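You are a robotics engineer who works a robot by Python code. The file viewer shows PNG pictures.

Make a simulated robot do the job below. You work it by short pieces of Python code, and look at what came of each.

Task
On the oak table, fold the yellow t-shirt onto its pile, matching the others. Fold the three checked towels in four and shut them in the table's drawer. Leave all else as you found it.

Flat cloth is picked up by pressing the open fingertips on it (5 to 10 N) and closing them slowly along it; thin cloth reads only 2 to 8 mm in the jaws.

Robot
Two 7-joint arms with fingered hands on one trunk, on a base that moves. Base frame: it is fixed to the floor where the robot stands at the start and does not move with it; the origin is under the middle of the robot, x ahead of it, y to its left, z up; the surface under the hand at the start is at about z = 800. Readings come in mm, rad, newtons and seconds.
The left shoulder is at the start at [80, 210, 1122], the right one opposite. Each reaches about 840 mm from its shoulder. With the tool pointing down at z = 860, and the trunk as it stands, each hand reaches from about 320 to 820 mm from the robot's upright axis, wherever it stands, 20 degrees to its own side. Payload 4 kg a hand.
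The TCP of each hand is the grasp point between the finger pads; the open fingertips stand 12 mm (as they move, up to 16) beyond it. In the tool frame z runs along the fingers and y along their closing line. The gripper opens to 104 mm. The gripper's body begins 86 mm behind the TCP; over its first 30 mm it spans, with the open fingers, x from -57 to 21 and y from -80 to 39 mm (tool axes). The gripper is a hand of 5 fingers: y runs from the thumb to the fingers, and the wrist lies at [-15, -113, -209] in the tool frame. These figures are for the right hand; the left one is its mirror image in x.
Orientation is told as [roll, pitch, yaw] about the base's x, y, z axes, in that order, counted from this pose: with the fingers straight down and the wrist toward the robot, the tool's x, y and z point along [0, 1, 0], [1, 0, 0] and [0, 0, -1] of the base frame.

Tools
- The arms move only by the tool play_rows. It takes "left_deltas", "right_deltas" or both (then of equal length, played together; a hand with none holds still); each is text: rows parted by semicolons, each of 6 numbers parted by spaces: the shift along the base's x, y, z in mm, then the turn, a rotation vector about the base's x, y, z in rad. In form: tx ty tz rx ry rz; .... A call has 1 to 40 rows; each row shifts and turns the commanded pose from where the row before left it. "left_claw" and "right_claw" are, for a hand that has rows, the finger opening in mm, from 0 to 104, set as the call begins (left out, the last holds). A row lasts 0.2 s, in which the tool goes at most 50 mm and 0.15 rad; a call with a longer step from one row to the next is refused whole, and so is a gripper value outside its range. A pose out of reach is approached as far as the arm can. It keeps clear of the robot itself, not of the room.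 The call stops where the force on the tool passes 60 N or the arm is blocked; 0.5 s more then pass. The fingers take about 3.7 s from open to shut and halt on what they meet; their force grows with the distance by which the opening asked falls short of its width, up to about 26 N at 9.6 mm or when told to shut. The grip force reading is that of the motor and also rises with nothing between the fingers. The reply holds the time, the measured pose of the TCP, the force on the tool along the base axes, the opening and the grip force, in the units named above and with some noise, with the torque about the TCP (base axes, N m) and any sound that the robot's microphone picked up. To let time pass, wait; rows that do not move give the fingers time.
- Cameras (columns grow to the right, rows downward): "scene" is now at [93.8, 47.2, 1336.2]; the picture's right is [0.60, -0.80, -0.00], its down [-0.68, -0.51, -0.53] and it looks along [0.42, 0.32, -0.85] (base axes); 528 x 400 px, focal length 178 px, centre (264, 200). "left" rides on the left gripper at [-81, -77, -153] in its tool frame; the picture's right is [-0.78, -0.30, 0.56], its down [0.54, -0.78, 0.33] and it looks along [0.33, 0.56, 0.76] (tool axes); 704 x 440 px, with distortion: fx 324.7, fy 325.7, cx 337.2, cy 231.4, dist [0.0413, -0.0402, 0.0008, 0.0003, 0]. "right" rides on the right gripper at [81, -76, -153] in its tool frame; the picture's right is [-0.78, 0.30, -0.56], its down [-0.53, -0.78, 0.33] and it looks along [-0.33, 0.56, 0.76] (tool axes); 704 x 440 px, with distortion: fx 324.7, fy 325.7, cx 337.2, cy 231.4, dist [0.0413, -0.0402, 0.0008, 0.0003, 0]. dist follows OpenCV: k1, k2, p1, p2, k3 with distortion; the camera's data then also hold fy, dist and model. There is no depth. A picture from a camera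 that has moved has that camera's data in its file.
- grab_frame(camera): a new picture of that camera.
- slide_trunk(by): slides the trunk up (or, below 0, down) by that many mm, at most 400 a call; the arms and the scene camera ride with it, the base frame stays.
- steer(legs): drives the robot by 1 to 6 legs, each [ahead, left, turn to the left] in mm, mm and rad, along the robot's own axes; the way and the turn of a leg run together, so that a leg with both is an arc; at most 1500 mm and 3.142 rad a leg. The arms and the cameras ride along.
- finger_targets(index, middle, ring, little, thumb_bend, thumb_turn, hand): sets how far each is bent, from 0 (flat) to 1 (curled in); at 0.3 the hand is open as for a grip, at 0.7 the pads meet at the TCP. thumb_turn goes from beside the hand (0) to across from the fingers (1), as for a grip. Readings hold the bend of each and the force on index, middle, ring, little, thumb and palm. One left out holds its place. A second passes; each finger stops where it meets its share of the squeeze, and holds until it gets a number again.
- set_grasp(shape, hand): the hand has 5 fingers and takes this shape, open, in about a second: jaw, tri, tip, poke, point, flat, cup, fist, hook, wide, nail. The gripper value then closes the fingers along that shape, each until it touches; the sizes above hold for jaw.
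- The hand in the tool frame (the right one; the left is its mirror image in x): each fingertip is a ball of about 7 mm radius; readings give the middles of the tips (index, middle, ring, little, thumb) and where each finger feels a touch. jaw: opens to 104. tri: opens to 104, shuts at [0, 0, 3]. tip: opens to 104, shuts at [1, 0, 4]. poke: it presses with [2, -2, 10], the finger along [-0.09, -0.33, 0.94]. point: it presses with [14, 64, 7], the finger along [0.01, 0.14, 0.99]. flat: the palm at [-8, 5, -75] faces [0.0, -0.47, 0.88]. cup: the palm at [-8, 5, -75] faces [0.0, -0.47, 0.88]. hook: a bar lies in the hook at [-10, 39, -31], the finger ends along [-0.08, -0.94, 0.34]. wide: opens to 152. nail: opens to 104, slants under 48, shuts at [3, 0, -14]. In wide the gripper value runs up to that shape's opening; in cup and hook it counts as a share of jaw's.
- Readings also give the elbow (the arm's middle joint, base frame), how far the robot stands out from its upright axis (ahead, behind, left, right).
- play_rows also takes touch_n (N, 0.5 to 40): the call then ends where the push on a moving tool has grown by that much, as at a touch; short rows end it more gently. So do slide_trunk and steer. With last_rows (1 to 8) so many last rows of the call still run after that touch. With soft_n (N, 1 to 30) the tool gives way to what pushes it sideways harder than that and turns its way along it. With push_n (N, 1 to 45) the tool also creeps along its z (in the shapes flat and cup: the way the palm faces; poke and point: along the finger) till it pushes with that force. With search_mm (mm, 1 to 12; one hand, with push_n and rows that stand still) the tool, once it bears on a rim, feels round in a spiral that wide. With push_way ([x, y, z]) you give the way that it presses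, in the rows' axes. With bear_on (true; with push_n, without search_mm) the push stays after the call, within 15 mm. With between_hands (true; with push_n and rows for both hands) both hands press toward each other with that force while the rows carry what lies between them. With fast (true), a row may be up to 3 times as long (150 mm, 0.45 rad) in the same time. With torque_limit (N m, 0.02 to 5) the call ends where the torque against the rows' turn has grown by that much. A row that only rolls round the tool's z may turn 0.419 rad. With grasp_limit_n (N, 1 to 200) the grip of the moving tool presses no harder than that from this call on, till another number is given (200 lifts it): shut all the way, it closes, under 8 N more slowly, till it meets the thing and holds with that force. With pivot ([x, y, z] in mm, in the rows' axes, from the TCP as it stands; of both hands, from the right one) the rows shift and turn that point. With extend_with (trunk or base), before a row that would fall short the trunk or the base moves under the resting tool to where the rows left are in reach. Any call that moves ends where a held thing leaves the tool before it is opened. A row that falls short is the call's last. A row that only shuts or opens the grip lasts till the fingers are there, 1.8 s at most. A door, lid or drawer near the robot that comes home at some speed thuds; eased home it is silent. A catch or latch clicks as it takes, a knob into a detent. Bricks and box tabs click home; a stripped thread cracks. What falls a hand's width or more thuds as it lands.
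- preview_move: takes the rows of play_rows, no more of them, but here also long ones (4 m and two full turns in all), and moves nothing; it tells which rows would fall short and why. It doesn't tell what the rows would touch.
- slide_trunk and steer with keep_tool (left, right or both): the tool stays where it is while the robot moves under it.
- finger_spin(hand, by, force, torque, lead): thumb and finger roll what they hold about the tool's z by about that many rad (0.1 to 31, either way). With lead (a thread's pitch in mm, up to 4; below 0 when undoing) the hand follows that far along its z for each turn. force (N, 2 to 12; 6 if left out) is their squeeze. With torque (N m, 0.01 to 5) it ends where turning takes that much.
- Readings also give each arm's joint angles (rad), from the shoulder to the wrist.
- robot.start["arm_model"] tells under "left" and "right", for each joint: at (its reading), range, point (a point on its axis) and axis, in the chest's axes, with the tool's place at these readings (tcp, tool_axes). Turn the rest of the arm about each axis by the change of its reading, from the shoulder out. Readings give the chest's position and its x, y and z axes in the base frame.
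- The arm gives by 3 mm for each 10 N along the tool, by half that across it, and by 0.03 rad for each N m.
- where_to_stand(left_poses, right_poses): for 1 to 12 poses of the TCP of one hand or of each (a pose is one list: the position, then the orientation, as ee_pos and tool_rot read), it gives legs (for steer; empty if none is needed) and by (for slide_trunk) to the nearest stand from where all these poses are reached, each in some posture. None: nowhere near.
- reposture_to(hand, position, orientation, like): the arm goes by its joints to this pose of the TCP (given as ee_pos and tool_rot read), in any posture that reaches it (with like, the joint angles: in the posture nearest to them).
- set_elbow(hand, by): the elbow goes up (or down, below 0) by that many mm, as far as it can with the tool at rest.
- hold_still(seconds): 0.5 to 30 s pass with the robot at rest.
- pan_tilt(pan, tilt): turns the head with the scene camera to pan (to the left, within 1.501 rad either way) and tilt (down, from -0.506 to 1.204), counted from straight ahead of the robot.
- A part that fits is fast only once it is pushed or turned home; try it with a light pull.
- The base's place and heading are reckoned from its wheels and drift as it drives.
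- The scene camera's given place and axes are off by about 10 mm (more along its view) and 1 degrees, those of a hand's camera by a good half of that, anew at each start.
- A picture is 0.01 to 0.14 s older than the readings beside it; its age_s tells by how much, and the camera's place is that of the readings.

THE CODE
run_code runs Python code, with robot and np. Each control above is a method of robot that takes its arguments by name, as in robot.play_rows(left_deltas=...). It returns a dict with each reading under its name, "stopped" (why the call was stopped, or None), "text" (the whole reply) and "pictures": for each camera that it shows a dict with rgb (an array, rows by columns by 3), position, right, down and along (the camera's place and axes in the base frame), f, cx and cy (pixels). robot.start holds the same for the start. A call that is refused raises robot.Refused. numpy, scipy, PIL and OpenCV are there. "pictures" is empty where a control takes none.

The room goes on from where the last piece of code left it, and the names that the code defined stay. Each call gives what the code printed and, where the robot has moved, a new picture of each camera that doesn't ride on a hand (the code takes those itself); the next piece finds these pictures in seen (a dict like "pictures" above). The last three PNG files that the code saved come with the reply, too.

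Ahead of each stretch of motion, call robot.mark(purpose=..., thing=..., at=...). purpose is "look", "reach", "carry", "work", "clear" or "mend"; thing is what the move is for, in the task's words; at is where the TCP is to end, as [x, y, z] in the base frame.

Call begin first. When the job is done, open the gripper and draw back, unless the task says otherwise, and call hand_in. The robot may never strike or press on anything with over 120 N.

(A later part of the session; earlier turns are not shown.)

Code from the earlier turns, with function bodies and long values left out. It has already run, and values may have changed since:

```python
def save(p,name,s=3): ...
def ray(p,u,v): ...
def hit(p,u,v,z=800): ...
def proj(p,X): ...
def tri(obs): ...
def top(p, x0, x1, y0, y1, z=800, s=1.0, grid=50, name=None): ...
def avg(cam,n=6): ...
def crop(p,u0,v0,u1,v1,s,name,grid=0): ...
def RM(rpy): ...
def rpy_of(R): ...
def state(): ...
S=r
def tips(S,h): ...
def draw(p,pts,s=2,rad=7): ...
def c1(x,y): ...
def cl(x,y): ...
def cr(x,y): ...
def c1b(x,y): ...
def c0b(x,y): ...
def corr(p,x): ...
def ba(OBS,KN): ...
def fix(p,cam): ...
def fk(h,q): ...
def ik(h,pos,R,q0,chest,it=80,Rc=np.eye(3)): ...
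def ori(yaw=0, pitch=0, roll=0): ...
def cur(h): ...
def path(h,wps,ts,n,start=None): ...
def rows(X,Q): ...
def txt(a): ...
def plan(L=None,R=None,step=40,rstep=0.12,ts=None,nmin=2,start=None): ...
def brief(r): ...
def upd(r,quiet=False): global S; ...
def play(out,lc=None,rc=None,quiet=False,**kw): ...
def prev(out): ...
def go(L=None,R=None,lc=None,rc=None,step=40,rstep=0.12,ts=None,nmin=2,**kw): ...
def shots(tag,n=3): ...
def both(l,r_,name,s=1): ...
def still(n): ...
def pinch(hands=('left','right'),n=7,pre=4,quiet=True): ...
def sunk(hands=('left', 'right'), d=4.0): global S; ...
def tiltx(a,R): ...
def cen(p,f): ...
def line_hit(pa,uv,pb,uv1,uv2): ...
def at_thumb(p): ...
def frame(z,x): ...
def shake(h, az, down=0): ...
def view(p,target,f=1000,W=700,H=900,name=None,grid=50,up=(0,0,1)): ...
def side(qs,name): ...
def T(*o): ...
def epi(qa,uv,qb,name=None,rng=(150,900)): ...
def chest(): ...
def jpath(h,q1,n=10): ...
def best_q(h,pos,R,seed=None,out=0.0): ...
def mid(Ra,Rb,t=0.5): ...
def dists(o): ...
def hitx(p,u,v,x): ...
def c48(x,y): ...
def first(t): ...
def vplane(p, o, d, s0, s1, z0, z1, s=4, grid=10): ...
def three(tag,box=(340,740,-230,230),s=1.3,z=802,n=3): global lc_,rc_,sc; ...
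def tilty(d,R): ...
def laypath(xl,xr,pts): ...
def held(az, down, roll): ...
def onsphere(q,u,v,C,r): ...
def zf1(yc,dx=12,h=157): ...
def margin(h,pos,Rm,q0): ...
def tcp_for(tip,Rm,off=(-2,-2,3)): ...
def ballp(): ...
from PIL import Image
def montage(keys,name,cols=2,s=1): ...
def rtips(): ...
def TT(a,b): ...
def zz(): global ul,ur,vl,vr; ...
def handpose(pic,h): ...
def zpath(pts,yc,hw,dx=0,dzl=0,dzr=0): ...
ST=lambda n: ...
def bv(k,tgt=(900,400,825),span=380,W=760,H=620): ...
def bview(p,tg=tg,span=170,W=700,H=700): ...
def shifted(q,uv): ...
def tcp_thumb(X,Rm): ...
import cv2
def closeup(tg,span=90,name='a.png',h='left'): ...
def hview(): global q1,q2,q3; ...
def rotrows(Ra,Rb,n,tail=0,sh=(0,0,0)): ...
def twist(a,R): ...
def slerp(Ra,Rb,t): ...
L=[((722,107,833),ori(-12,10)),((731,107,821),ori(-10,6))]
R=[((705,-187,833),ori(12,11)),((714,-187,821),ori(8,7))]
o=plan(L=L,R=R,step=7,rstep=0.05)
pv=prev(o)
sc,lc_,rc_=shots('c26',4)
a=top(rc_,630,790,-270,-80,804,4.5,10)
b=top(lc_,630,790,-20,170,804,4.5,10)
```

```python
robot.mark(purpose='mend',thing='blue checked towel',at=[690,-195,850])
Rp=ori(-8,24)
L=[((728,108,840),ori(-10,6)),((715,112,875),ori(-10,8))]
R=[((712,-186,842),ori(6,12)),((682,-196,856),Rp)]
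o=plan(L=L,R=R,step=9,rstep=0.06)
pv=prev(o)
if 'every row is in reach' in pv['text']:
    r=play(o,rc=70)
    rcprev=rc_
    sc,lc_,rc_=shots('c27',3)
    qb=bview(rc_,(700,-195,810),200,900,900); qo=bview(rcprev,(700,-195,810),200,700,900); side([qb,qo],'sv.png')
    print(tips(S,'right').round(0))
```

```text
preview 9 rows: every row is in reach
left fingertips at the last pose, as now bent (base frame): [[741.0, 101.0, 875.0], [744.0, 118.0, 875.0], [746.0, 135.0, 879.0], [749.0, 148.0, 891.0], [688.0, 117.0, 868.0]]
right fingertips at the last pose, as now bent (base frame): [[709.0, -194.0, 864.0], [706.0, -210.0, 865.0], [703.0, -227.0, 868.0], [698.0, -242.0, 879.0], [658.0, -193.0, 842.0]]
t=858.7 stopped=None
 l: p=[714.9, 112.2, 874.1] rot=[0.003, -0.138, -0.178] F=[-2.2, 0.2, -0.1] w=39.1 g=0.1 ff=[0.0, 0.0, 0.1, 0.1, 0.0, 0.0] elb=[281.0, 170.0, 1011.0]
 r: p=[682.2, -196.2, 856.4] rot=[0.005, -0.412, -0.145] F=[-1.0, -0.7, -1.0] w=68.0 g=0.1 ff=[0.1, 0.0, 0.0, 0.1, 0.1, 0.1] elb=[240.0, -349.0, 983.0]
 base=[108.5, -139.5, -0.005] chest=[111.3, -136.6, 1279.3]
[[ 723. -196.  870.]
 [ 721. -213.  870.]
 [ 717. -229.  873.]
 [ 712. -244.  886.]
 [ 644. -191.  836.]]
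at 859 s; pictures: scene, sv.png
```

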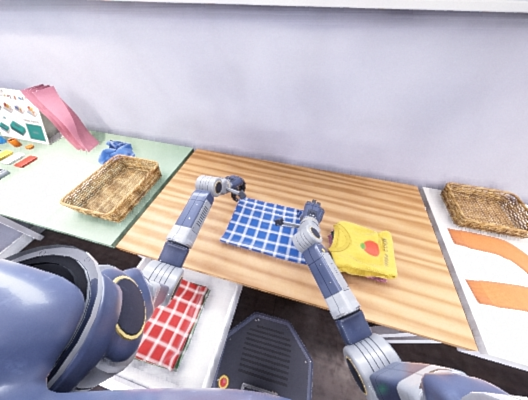

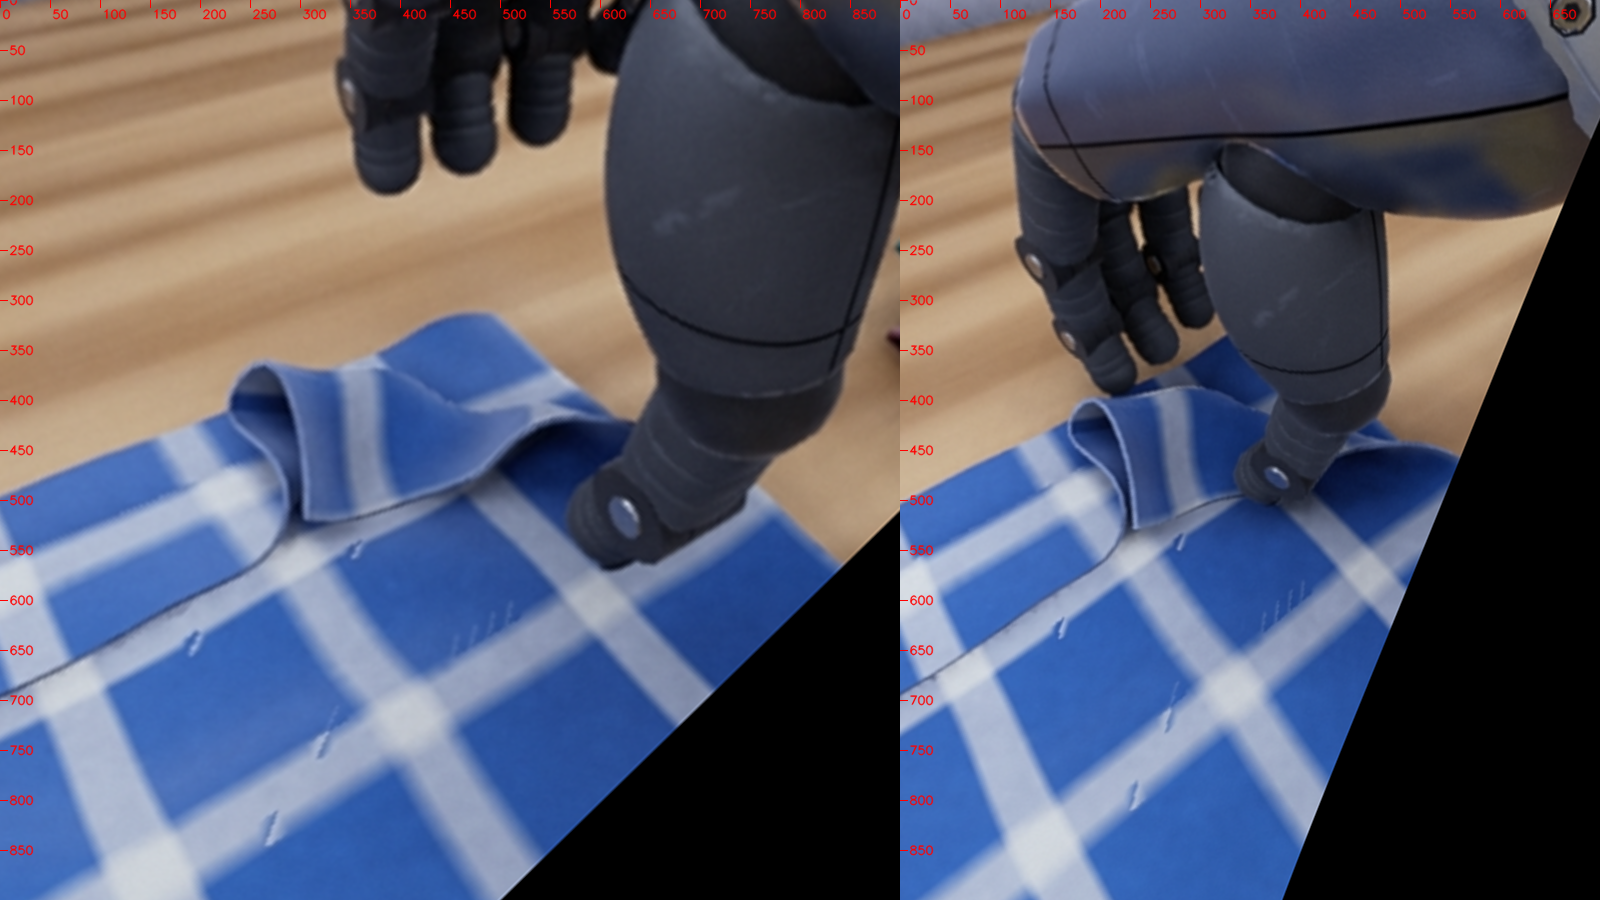

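```python
print('D'); T((qb,303,520),(qo,232,527))
print('loop'); T((qb,265,365),(qo,197,400))
print('stripe end'); T((qb,375,510),(qo,290,512))
# arch: intersect the two silhouettes
A=[(440,492),(480,472),(505,450),(530,432),(555,422),(590,420),(630,423)]
B=np.array([(452,455),(470,448),(490,443),(510,443),(530,448),(548,454),(558,460)])
Bi=np.stack([np.interp(np.linspace(0,6,61),np.arange(7),B[:,k]) for k in (0,1)],1)
for a in A:
    best=min((tri([(qb,*a),(qo,*b)]) for b in Bi),key=lambda t:t[1][0]); print(a,best[0].round(0),best[1], hit(qb,*a,804).round(0),hit(qb,*a,816).round(0))
q5=bview(lc_,(700,-195,810),260,900,700); Image.fromarray(q5['shown']).save('a.png')
```

```text
D
[ 694.6 -154.2  816.9] [1.1, 1.1]
loop
[ 722.3 -163.4  833.8] [0.5, 0.5]
stripe end
[ 691.1 -169.   813.8] [0.9, 0.9]
(440, 492) [ 644. -162.  875.] [11.5, 11.5] [ 695. -189.  804.] [ 686. -182.  816.]
(480, 472) [ 656. -177.  857.] [8.5, 8.5] [ 695. -200.  804.] [ 686. -192.  816.]
(505, 450) [ 660. -184.  851.] [5.8, 5.8] [ 698. -209.  804.] [ 688. -201.  816.]
(530, 432) [ 662. -189.  848.] [3.2, 3.2] [ 700. -218.  804.] [ 689. -209.  816.]
(555, 422) [ 663. -193.  846.] [0.9, 0.9] [ 699. -225.  804.] [ 689. -215.  816.]
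(590, 420) [ 665. -202.  841.] [0.0, 0.0] [ 695. -232.  804.] [ 685. -222.  816.]
(630, 423) [ 664. -212.  835.] [0.1, 0.1] [ 688. -239.  804.] [ 679. -229.  816.]
at 859 s; pictures: a.png
```

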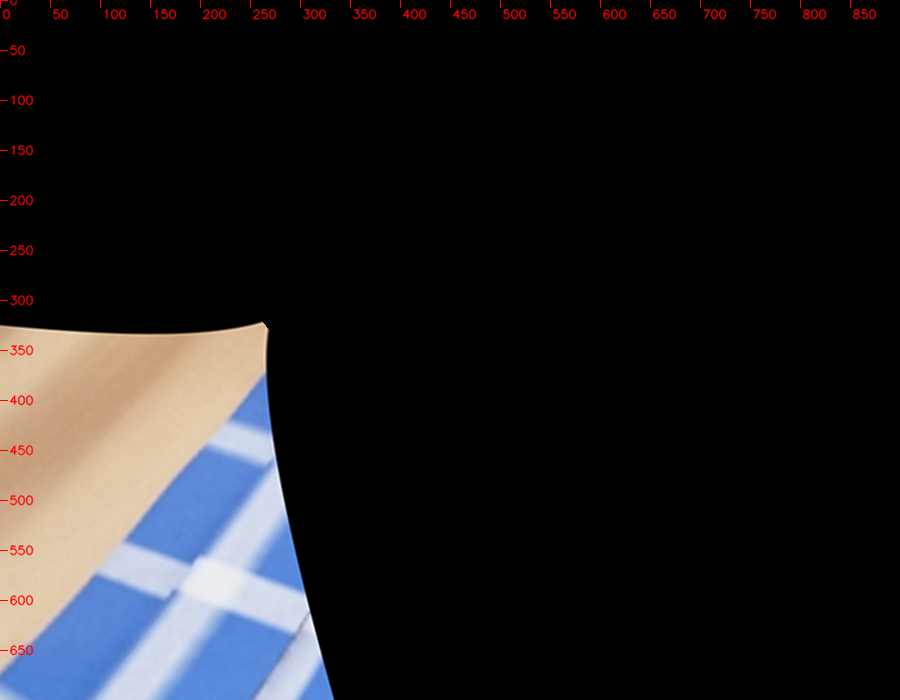

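```python
o=plan(R=[((689,-210,841),Rp),((700,-213,834.5),Rp),((730,-214,834),Rp)],step=6,rstep=0.06)
pv=prev(o)
if 'every row is in reach' in pv['text']:
    r=play(o)
    sc,lc_,rc_=shots('c28',3)
    qb=bview(rc_,(705,-195,810),200,900,900); Image.fromarray(qb['shown']).save('a.png')
    print(tips(S,'right').round(0))
```

```text
preview 13 rows: every row is in reach
right fingertips at the last pose, as now bent (base frame): [[770.0, -213.0, 848.0], [767.0, -230.0, 849.0], [764.0, -247.0, 851.0], [758.0, -261.0, 864.0], [692.0, -209.0, 814.0]]
t=861.5 stopped=None
 l: p=[714.9, 112.2, 874.3] rot=[0.003, -0.138, -0.178] F=[-2.1, 0.1, 0.1] w=39.1 g=0.0 ff=[0.0, 0.0, 0.0, 0.1, 0.0, 0.0] elb=[281.0, 170.0, 1011.0]
 r: p=[729.8, -214.1, 833.5] rot=[-0.002, -0.422, -0.141] F=[-1.6, 0.3, -0.1] w=68.0 g=0.1 ff=[0.0, 0.0, 0.0, 0.0, 0.0, 0.1] elb=[274.0, -346.0, 991.0]
 base=[108.5, -139.5, -0.005] chest=[111.4, -136.7, 1279.3]
[[ 770. -214.  847.]
 [ 768. -231.  848.]
 [ 764. -247.  851.]
 [ 759. -262.  864.]
 [ 692. -209.  813.]]
at 862 s; pictures: scene, a.png
```

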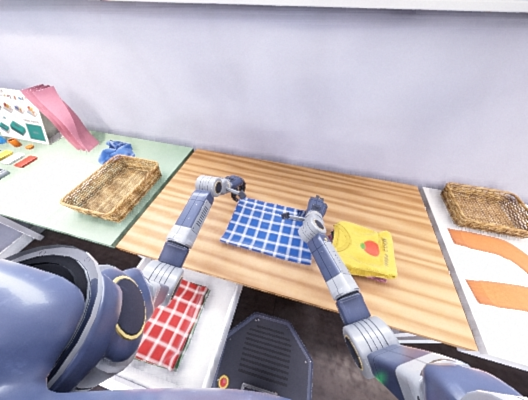

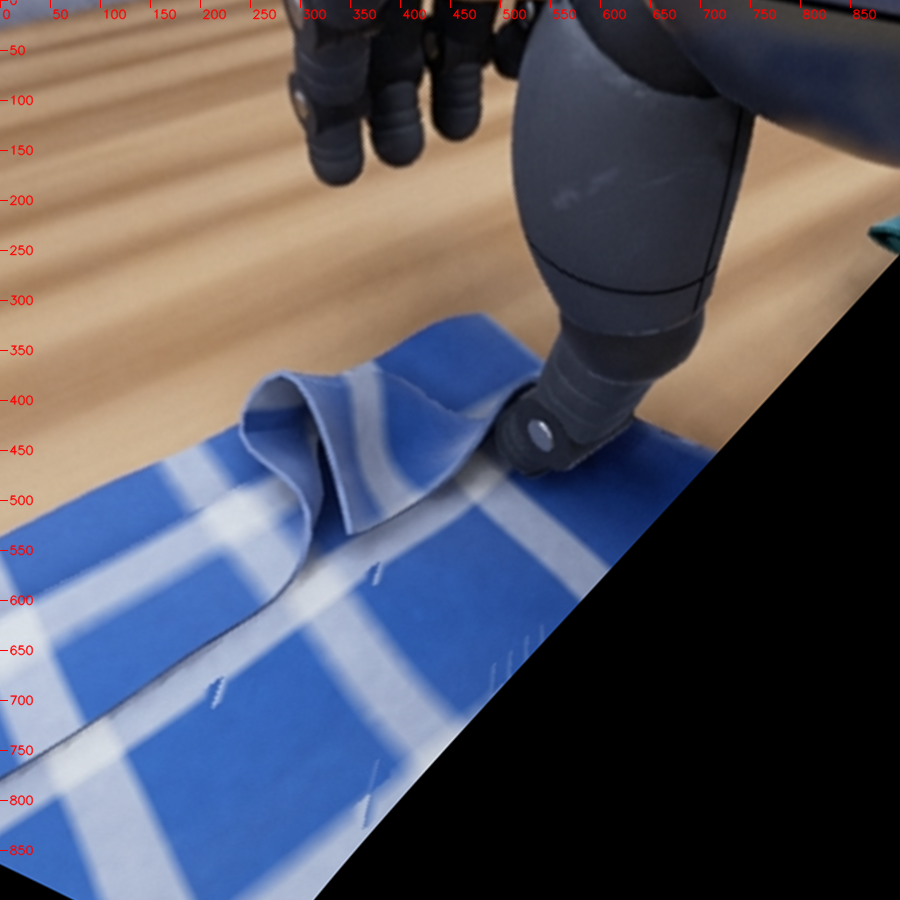

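```python
o=plan(R=[((748,-210,834),Rp),((770,-206,834.5),Rp)],step=5,rstep=0.06)
pv=prev(o)
if 'every row is in reach' in pv['text']:
    r=play(o)
    sc,lc_,rc_=shots('c29',3)
    qb=bview(rc_,(730,-185,810),230,900,900); Image.fromarray(qb['shown']).save('a.png')
    print(tips(S,'right').round(0))
```

```text
preview 9 rows: every row is in reach
right fingertips at the last pose, as now bent (base frame): [[810.0, -205.0, 848.0], [808.0, -222.0, 849.0], [804.0, -238.0, 852.0], [799.0, -253.0, 865.0], [732.0, -200.0, 815.0]]
t=863.6 stopped=None
 l: p=[715.0, 112.3, 874.3] rot=[0.003, -0.138, -0.178] F=[-2.1, 0.2, -0.1] w=39.1 g=0.1 ff=[0.0, 0.0, 0.1, 0.0, 0.0, 0.0] elb=[281.0, 170.0, 1010.0]
 r: p=[769.6, -205.3, 834.9] rot=[-0.003, -0.422, -0.131] F=[-3.2, 1.2, -0.2] w=68.2 g=0.0 ff=[0.0, 0.0, 0.0, 0.0, 0.0, 0.0] elb=[313.0, -337.0, 1006.0]
 base=[108.5, -139.5, -0.005] chest=[111.7, -136.6, 1279.3]
[[ 810. -205.  849.]
 [ 808. -222.  849.]
 [ 805. -238.  852.]
 [ 799. -252.  865.]
 [ 732. -201.  814.]]
at 864 s; pictures: scene, a.png
```

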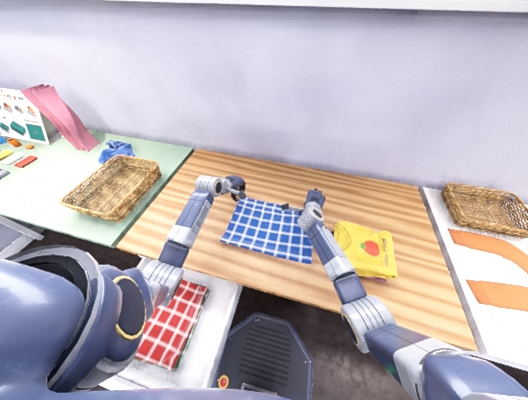

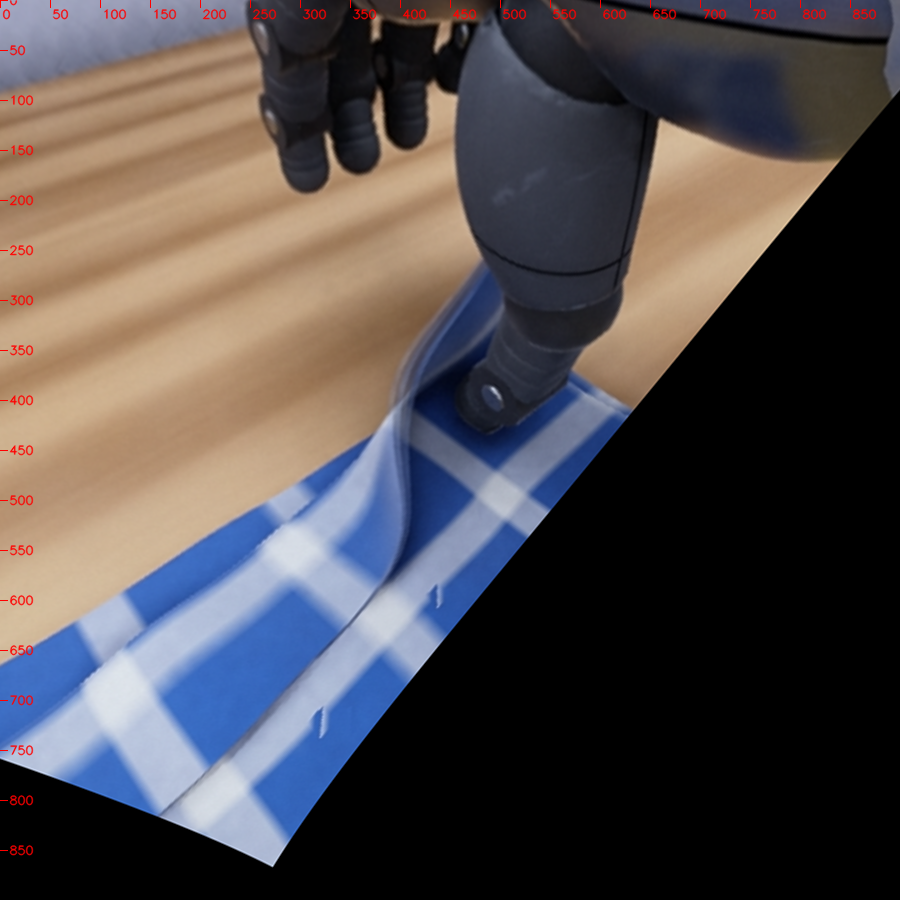

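```python
r=upd(robot.hold_still(seconds=0.8),True)
sc,lc_,rc_=shots('c30',3)
qb=bview(rc_,(730,-185,810),230,900,900); Image.fromarray(qb['shown']).save('a.png')
ims=[top(p,600,830,-290,190,803,1.7,50) for p in (sc,lc_)]
Image.fromarray(np.hstack(ims)).save('top.png')
```

```text
at 865 s; pictures: scene, a.png, top.png
```

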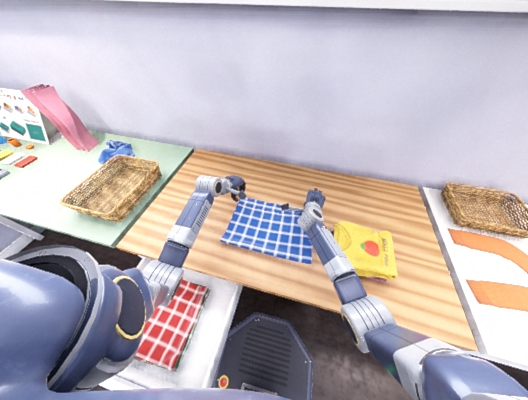

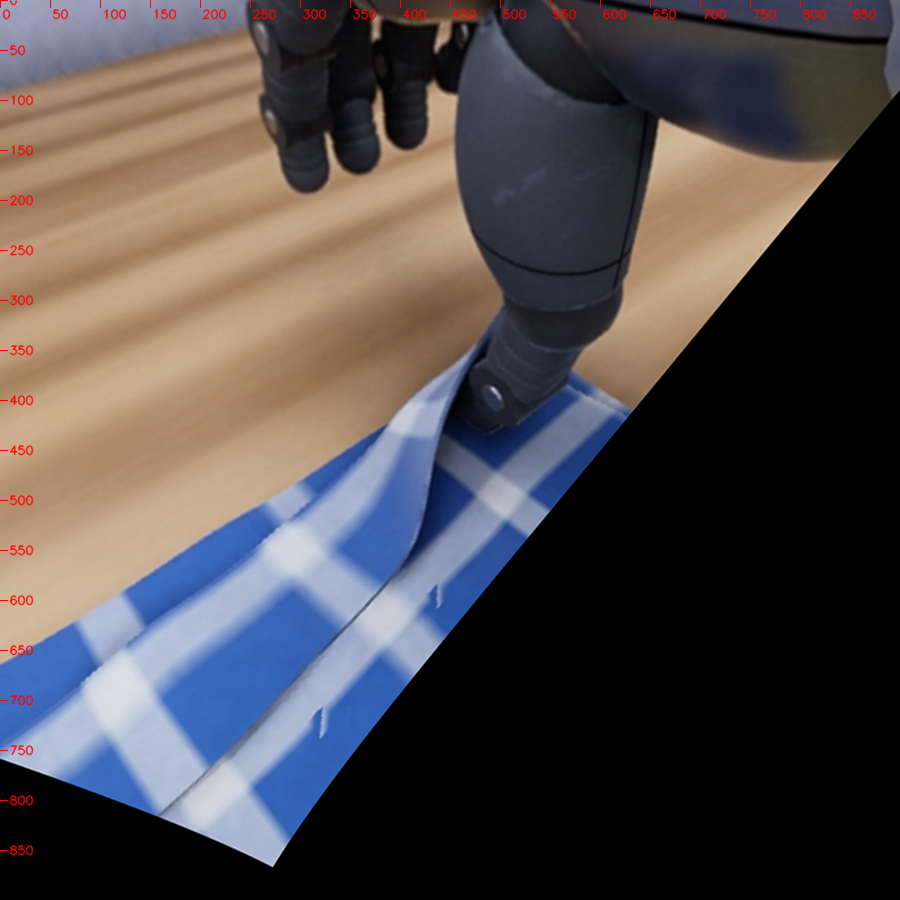

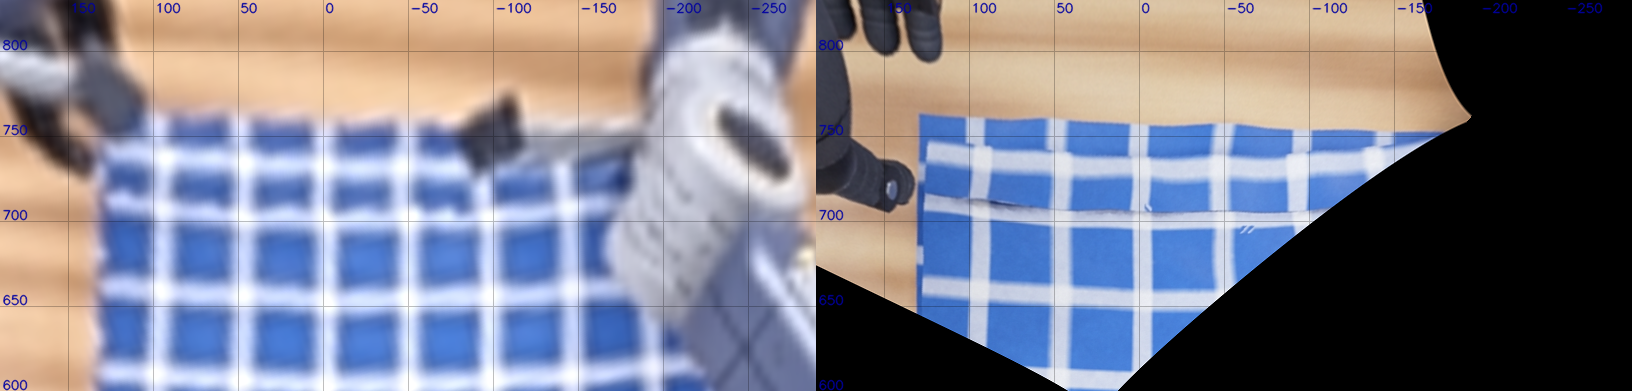

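```python
th=np.array(S['right_fingertips'][4]); print(th)
def thumbpose(p,R): return (np.array(p,float)-R@th,R)
R=[thumbpose((744,-188,814),ori(-2,24)),thumbpose((746,-160,814),ori(6,24)),thumbpose((743,-115,814),ori(14,24))]
o=plan(R=R,step=6,rstep=0.04)
pv=prev(o)
if 'every row is in reach' in pv['text']:
    r=play(o)
    r=upd(robot.hold_still(seconds=0.5),True)
    sc,lc_,rc_=shots('c31',3)
    qb=bview(rc_,(740,-130,810),300,900,900); Image.fromarray(qb['shown']).save('a.png')
    ims=[top(p,600,830,-290,190,803,1.7,50) for p in (sc,lc_)]
    Image.fromarray(np.hstack(ims)).save('top.png')
    print(tips(S,'right').round(0))
```

```text
[ -0.5 -43.2   3.1]
preview 20 rows: every row is in reach
right fingertips at the last pose, as now bent (base frame): [[818.0, -90.0, 848.0], [822.0, -107.0, 849.0], [824.0, -123.0, 851.0], [825.0, -139.0, 864.0], [743.0, -115.0, 814.0]]
t=869.8 stopped=None
 l: p=[715.0, 112.4, 874.2] rot=[0.003, -0.138, -0.178] F=[-2.1, 0.2, 0.0] w=39.1 g=0.1 ff=[0.0, 0.0, 0.0, 0.1, 0.0, 0.1] elb=[281.0, 170.0, 1010.0]
 r: p=[780.3, -105.1, 834.2] rot=[0.0, -0.414, 0.237] F=[0.6, 0.7, -0.2] w=68.2 g=0.0 ff=[0.0, 0.1, 0.0, 0.0, 0.0, 0.0] elb=[348.0, -325.0, 1026.0]
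 base=[108.5, -139.5, -0.005] chest=[111.8, -136.4, 1279.3]
[[ 819.  -91.  848.]
 [ 823. -107.  848.]
 [ 825. -123.  851.]
 [ 826. -139.  864.]
 [ 744. -115.  814.]]
at 870 s; pictures: scene, a.png, top.png
```

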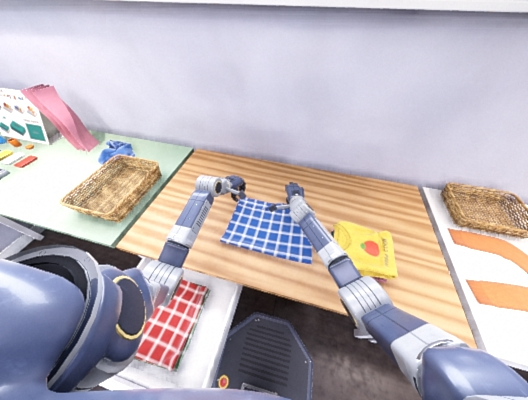

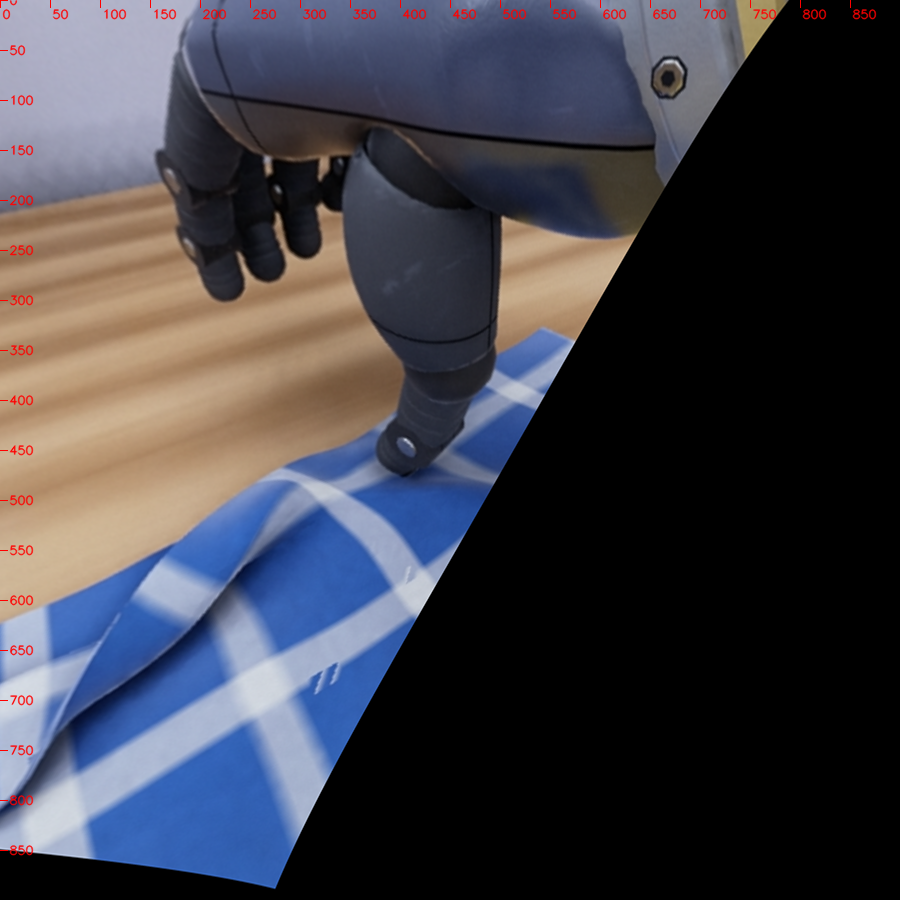

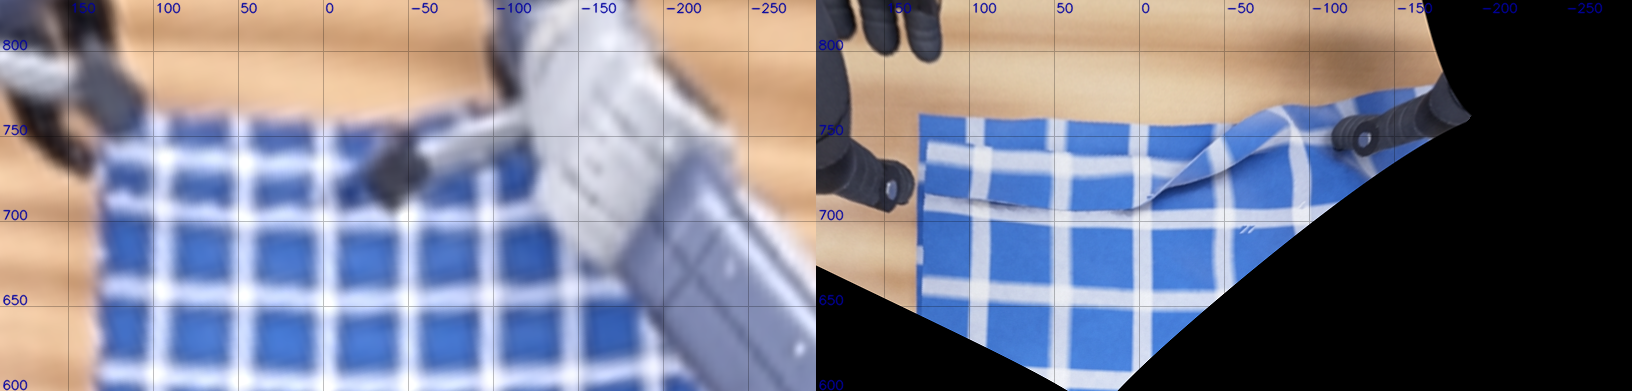

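```python
R=[thumbpose((741,-60,814),ori(20,24)),thumbpose((742,0,814),ori(27,24)),thumbpose((746,62,814),ori(34,24))]
L=[((708,170,905),ori(-22,6)),((700,235,930),ori(-35,4)),((695,290,945),ori(-48,2))]
o=plan(L=L,R=R,step=8,rstep=0.04)
pv=prev(o)
if 'every row is in reach' in pv['text']:
    r=play(o,lc=70)
    r=upd(robot.hold_still(seconds=0.5),True)
    sc,lc_,rc_=shots('c32',3)
    qb=bview(rc_,(740,70,810),300,900,900); Image.fromarray(qb['shown']).save('a.png')
    ims=[top(p,460,830,-290,190,803,1.7,50) for p in (sc,lc_)]
    Image.fromarray(np.hstack(ims)).save('top.png')
    print(tips(S,'right').round(0))
```

```text
preview 28 rows: right hand would fall short: row 23, 24, 25, 27 (row 23: joint 4 at its end (1 is at the shoulder); short by 9.0 mm and 0.017 rad; the last pose is in reach with the trunk moved by -50.0 mm; with extend_with the robot looks for a place from which the rows are in reach)
left fingertips at the last pose, as now bent (base frame): [[709.0, 265.0, 943.0], [721.0, 277.0, 943.0], [734.0, 288.0, 947.0], [745.0, 296.0, 959.0], [676.0, 310.0, 942.0]]
right fingertips at the last pose, as now bent (base frame): [[807.0, 111.0, 848.0], [816.0, 97.0, 849.0], [825.0, 82.0, 852.0], [830.0, 68.0, 864.0], [746.0, 62.0, 814.0]]
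at 870 s; pictures: scene
```

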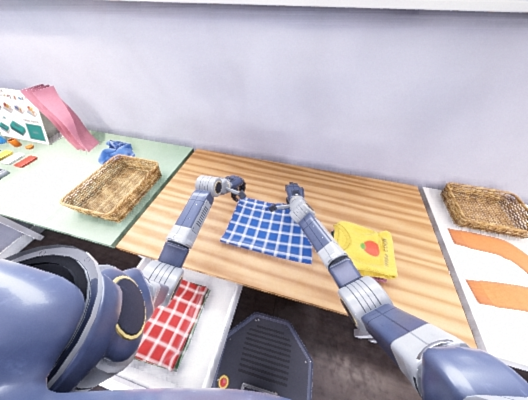

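```python
R=[thumbpose((741,-60,814.5),ori(20,27)),thumbpose((742,0,815),ori(27,31)),thumbpose((746,62,815.5),ori(33,35))]
o=plan(L=L,R=R,step=8,rstep=0.04)
pv=prev(o)
if 'every row is in reach' in pv['text']:
    r=play(o,lc=70)
    r=upd(robot.hold_still(seconds=0.5),True)
    sc,lc_,rc_=shots('c32',3)
    qb=bview(rc_,(740,70,810),300,900,900); Image.fromarray(qb['shown']).save('a.png')
    ims=[top(p,460,830,-290,190,803,1.7,50) for p in (sc,lc_)]
    Image.fromarray(np.hstack(ims)).save('top.png')
    print(tips(S,'right').round(0))
```

```text
preview 28 rows: right hand would fall short: row 25 (row 25: joint 4 at its end (1 is at the shoulder); short by 6.0 mm and 0.017 rad; the last pose is in reach with the trunk moved by -150.0 mm; with extend_with the robot looks for a place from which the rows are in reach)
left fingertips at the last pose, as now bent (base frame): [[709.0, 265.0, 943.0], [721.0, 277.0, 943.0], [734.0, 288.0, 947.0], [745.0, 296.0, 959.0], [676.0, 310.0, 942.0]]
right fingertips at the last pose, as now bent (base frame): [[801.0, 106.0, 864.0], [810.0, 91.0, 865.0], [818.0, 76.0, 867.0], [821.0, 60.0, 879.0], [746.0, 62.0, 816.0]]
at 870 s; pictures: scene
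```

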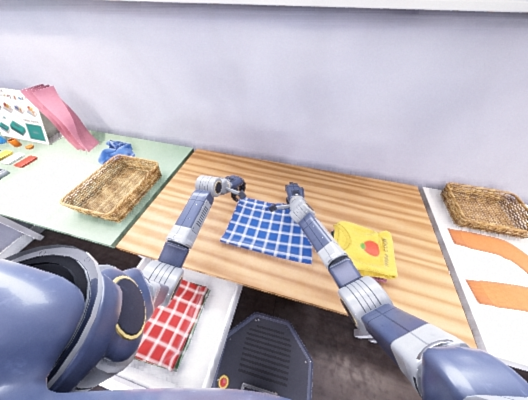

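```python
R=[thumbpose((741,-65,814.5),ori(20,27)),thumbpose((741,-15,815),ori(26,31)),thumbpose((743,33,815.5),ori(31,34))]
L=[((708,160,900),ori(-20,6)),((702,210,922),ori(-30,4)),((695,255,940),ori(-42,2))]
o=plan(L=L,R=R,step=8,rstep=0.04)
pv=prev(o)
if 'every row is in reach' in pv['text']:
    r=play(o,lc=70)
    r=upd(robot.hold_still(seconds=0.5),True)
    sc,lc_,rc_=shots('c32',3)
    qb=bview(rc_,(740,70,810),300,900,900); Image.fromarray(qb['shown']).save('a.png')
    ims=[top(p,460,830,-290,190,803,1.7,50) for p in (sc,lc_)]
    Image.fromarray(np.hstack(ims)).save('top.png')
    print(tips(S,'right').round(0))
```

```text
preview 22 rows: every row is in reach
left fingertips at the last pose, as now bent (base frame): [[711.0, 232.0, 938.0], [722.0, 244.0, 938.0], [733.0, 257.0, 942.0], [744.0, 267.0, 954.0], [674.0, 273.0, 937.0]]
right fingertips at the last pose, as now bent (base frame): [[800.0, 75.0, 863.0], [809.0, 60.0, 864.0], [816.0, 45.0, 866.0], [819.0, 29.0, 878.0], [743.0, 33.0, 816.0]]
t=875.5 stopped=None
 l: p=[694.7, 254.4, 940.4] rot=[-0.005, -0.038, -0.73] F=[-1.7, 0.4, 0.7] w=70.7 g=0.0 ff=[0.0, 0.1, 0.0, 0.1, 0.0, 0.0] elb=[329.0, 259.0, 1089.0]
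 r: p=[772.9, 51.8, 841.1] rot=[0.002, -0.592, 0.544] F=[0.3, -1.3, -0.9] w=68.2 g=0.1 ff=[0.1, 0.1, 0.0, 0.1, 0.0, 0.0] elb=[391.0, -251.0, 1079.0]
 base=[108.5, -139.5, -0.005] chest=[112.1, -135.3, 1278.3]
[[802.  76. 862.]
 [811.  62. 862.]
 [818.  47. 865.]
 [821.  31. 877.]
 [744.  34. 814.]]
at 876 s; pictures: scene, a.png, top.png
```

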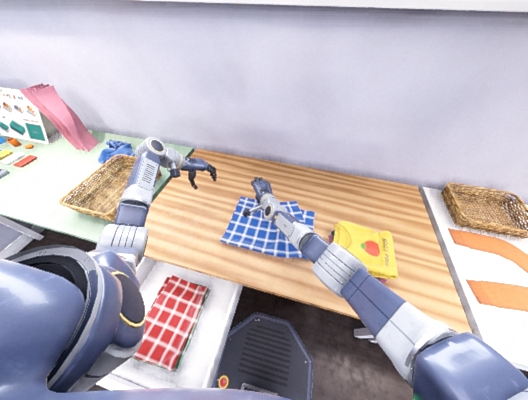

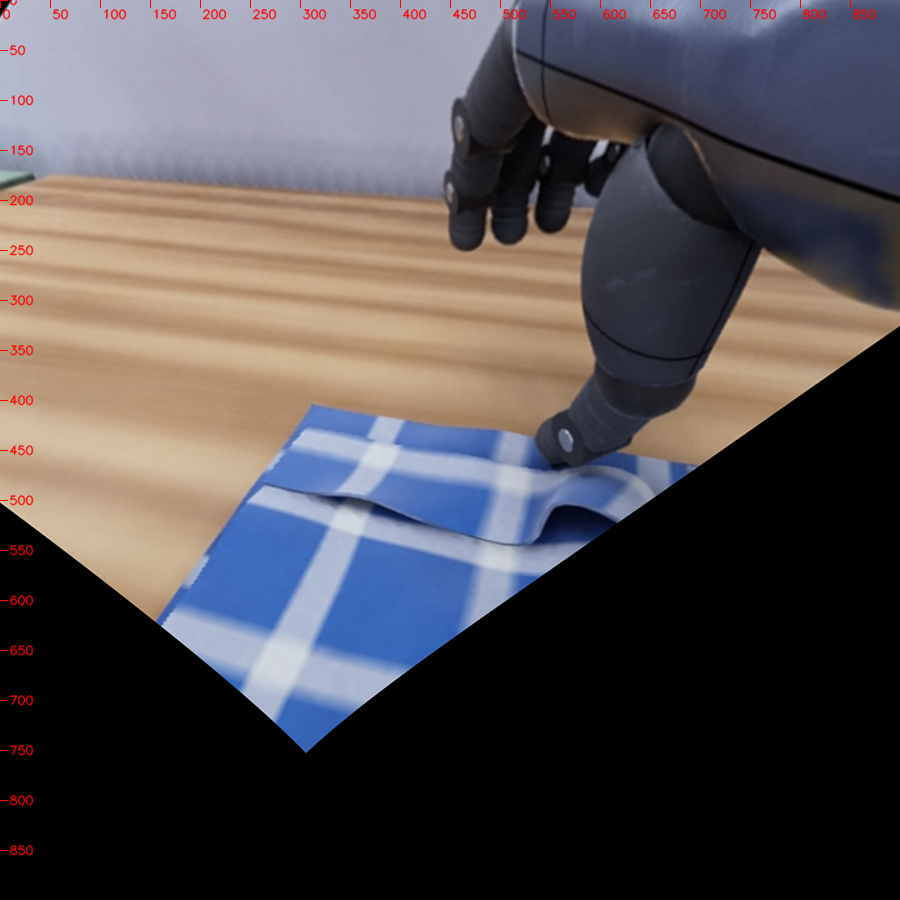

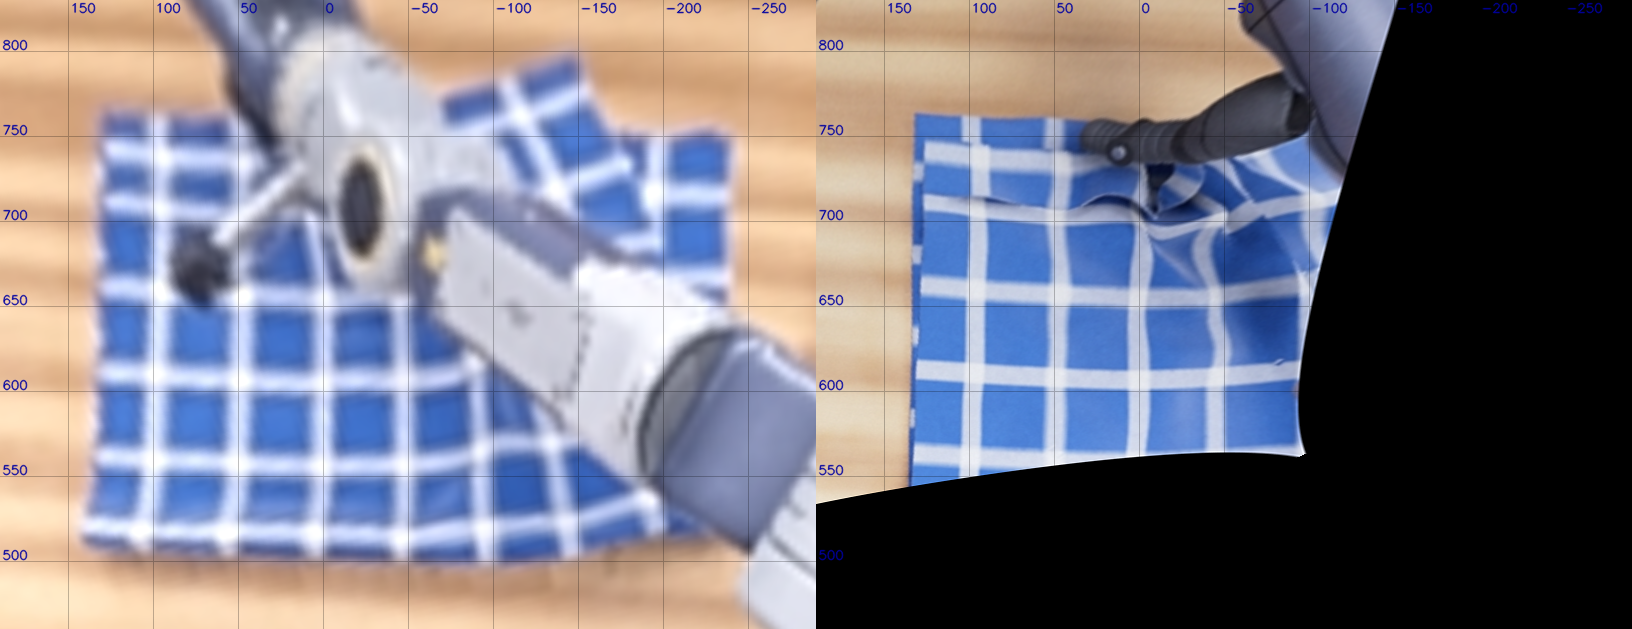

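```python
robot.mark(purpose='mend',thing='blue checked towel',at=[815,-125,875])
R=[thumbpose((746,28,840),ori(30,32)),thumbpose((762,-40,862),ori(20,28)),thumbpose((778,-125,858),ori(8,24))]
o=plan(R=R,step=14,rstep=0.06)
pv=prev(o)
if 'every row is in reach' in pv['text']:
    r=play(o)
    r=upd(robot.hold_still(seconds=0.5),True)
    sc,lc_,rc_=shots('c33',3)
    ims=[top(p,460,850,-290,190,803,1.25,50) for p in (sc,lc_,rc_)]
    Image.fromarray(np.hstack(ims)).save('top.png'); both(lc_,rc_,'both.png')
    qb=bview(lc_,(700,-30,810),420,1100,800); Image.fromarray(qb['shown']).save('a.png')
    print(tips(S,'right').round(0))
```

```text
preview 18 rows: every row is in reach
right fingertips at the last pose, as now bent (base frame): [[853.0, -109.0, 893.0], [855.0, -126.0, 894.0], [856.0, -143.0, 897.0], [855.0, -158.0, 910.0], [777.0, -126.0, 859.0]]
t=880.6 stopped=None
 l: p=[694.7, 254.3, 940.5] rot=[-0.005, -0.04, -0.73] F=[-1.7, 0.5, 0.7] w=70.7 g=0.1 ff=[0.0, 0.1, 0.0, 0.0, 0.0, 0.1] elb=[329.0, 259.0, 1089.0]
 r: p=[814.8, -120.3, 879.1] rot=[0.002, -0.424, 0.14] F=[-1.1, 0.7, 0.5] w=68.2 g=0.0 ff=[0.1, 0.0, 0.1, 0.1, 0.0, 0.0] elb=[382.0, -337.0, 1049.0]
 base=[108.5, -139.5, -0.005] chest=[112.1, -135.8, 1278.4]
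[[ 854. -109.  893.]
 [ 857. -126.  893.]
 [ 857. -142.  896.]
 [ 856. -158.  910.]
 [ 777. -126.  859.]]
at 881 s; pictures: scene, top.png, both.png, a.png
```

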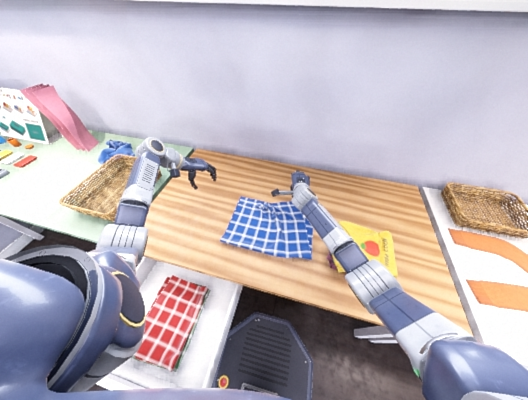

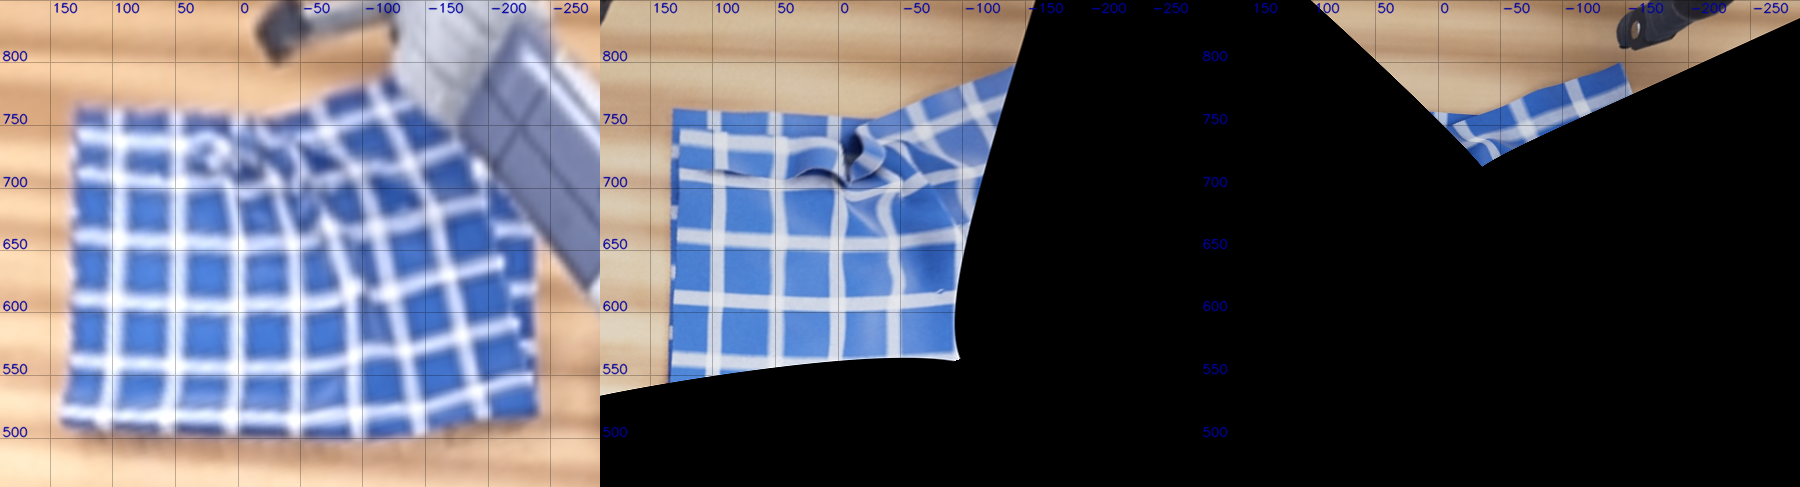

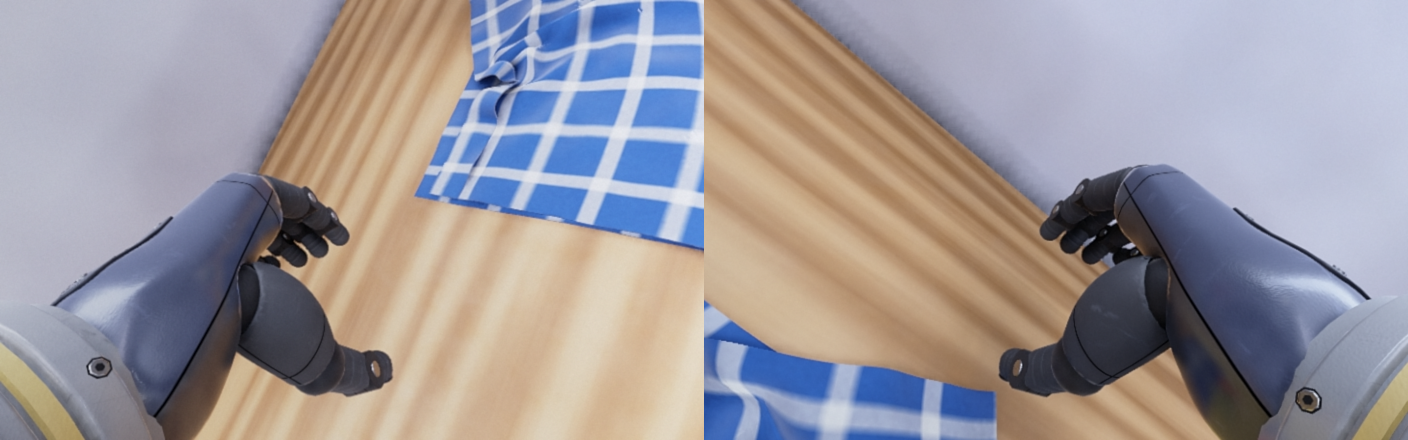

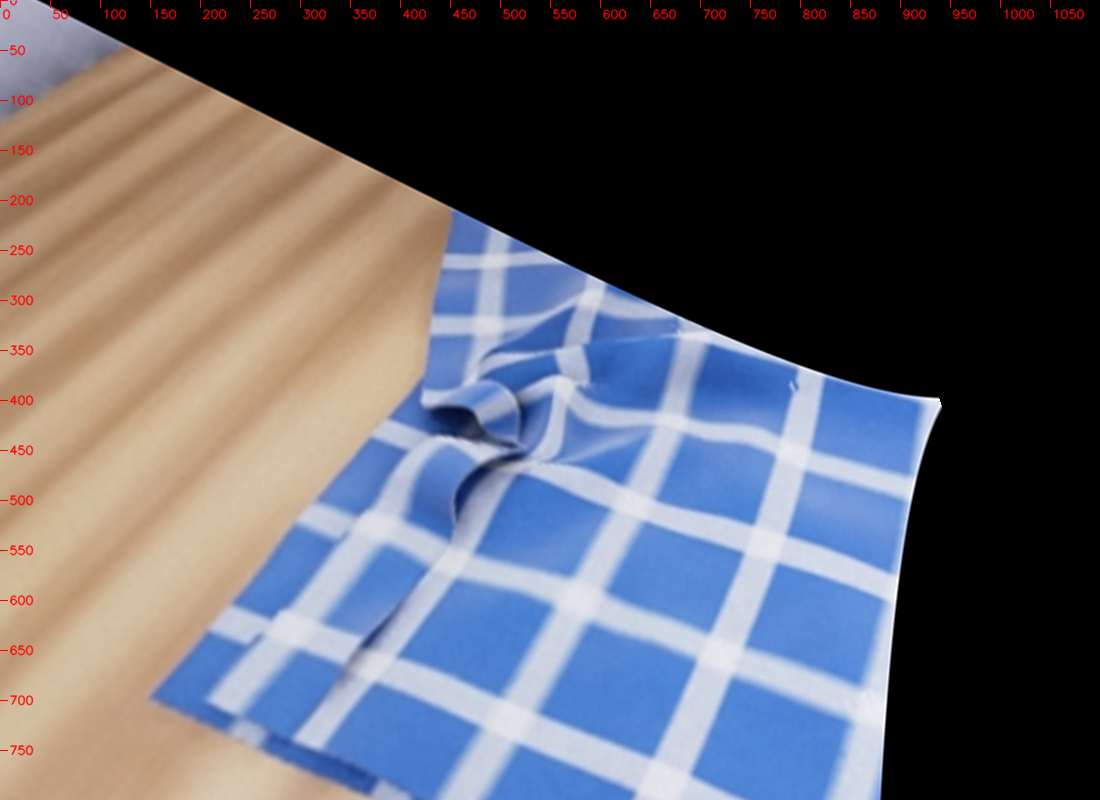

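```python
Rq=ori(4,22)
o=plan(R=[thumbpose((787,-131,830),Rq),thumbpose((788,-132,813),Rq)],step=9,rstep=0.06)
pv=prev(o)
if 'every row is in reach' in pv['text']:
    r=play(o,quiet=True)
    r=upd(robot.play_rows(right_deltas=ST(3),push_n=6,push_way=[0,0,-1],bear_on=True))
    sc,lc_,rc_=shots('c34',2)
    print(tips(S,'right').round(1),S.get('right_touch'))
    closeup((785,-125,803),150,'a.png','right')
```

```text
preview 7 rows: every row is in reach
right fingertips at the last pose, as now bent (base frame): [[866.0, -120.0, 844.0], [867.0, -137.0, 845.0], [867.0, -154.0, 848.0], [865.0, -169.0, 861.0], [788.0, -131.0, 814.0]]
t=884.5 stopped=None
 l: p=[694.1, 254.3, 940.8] rot=[-0.005, -0.04, -0.73] F=[-1.6, 0.5, 0.7] w=70.7 g=0.1 ff=[0.0, 0.0, 0.0, 0.1, 0.0, 0.1] elb=[330.0, 259.0, 1090.0]
 r: p=[826.4, -128.4, 828.1] rot=[0.0, -0.384, 0.073] F=[-2.4, -1.6, 4.5] w=67.9 g=0.1 ff=[0.0, 0.0, 0.0, 0.0, 0.0, 0.1] elb=[397.0, -310.0, 1066.0]
 base=[108.5, -139.5, -0.005] chest=[111.2, -135.8, 1278.5]
[[ 866.6 -119.7  840.5]
 [ 868.1 -136.4  840.6]
 [ 867.9 -152.9  843.9]
 [ 866.2 -168.5  857.1]
 [ 787.7 -132.5  809.3]] None
at 885 s; pictures: scene, a.png
```

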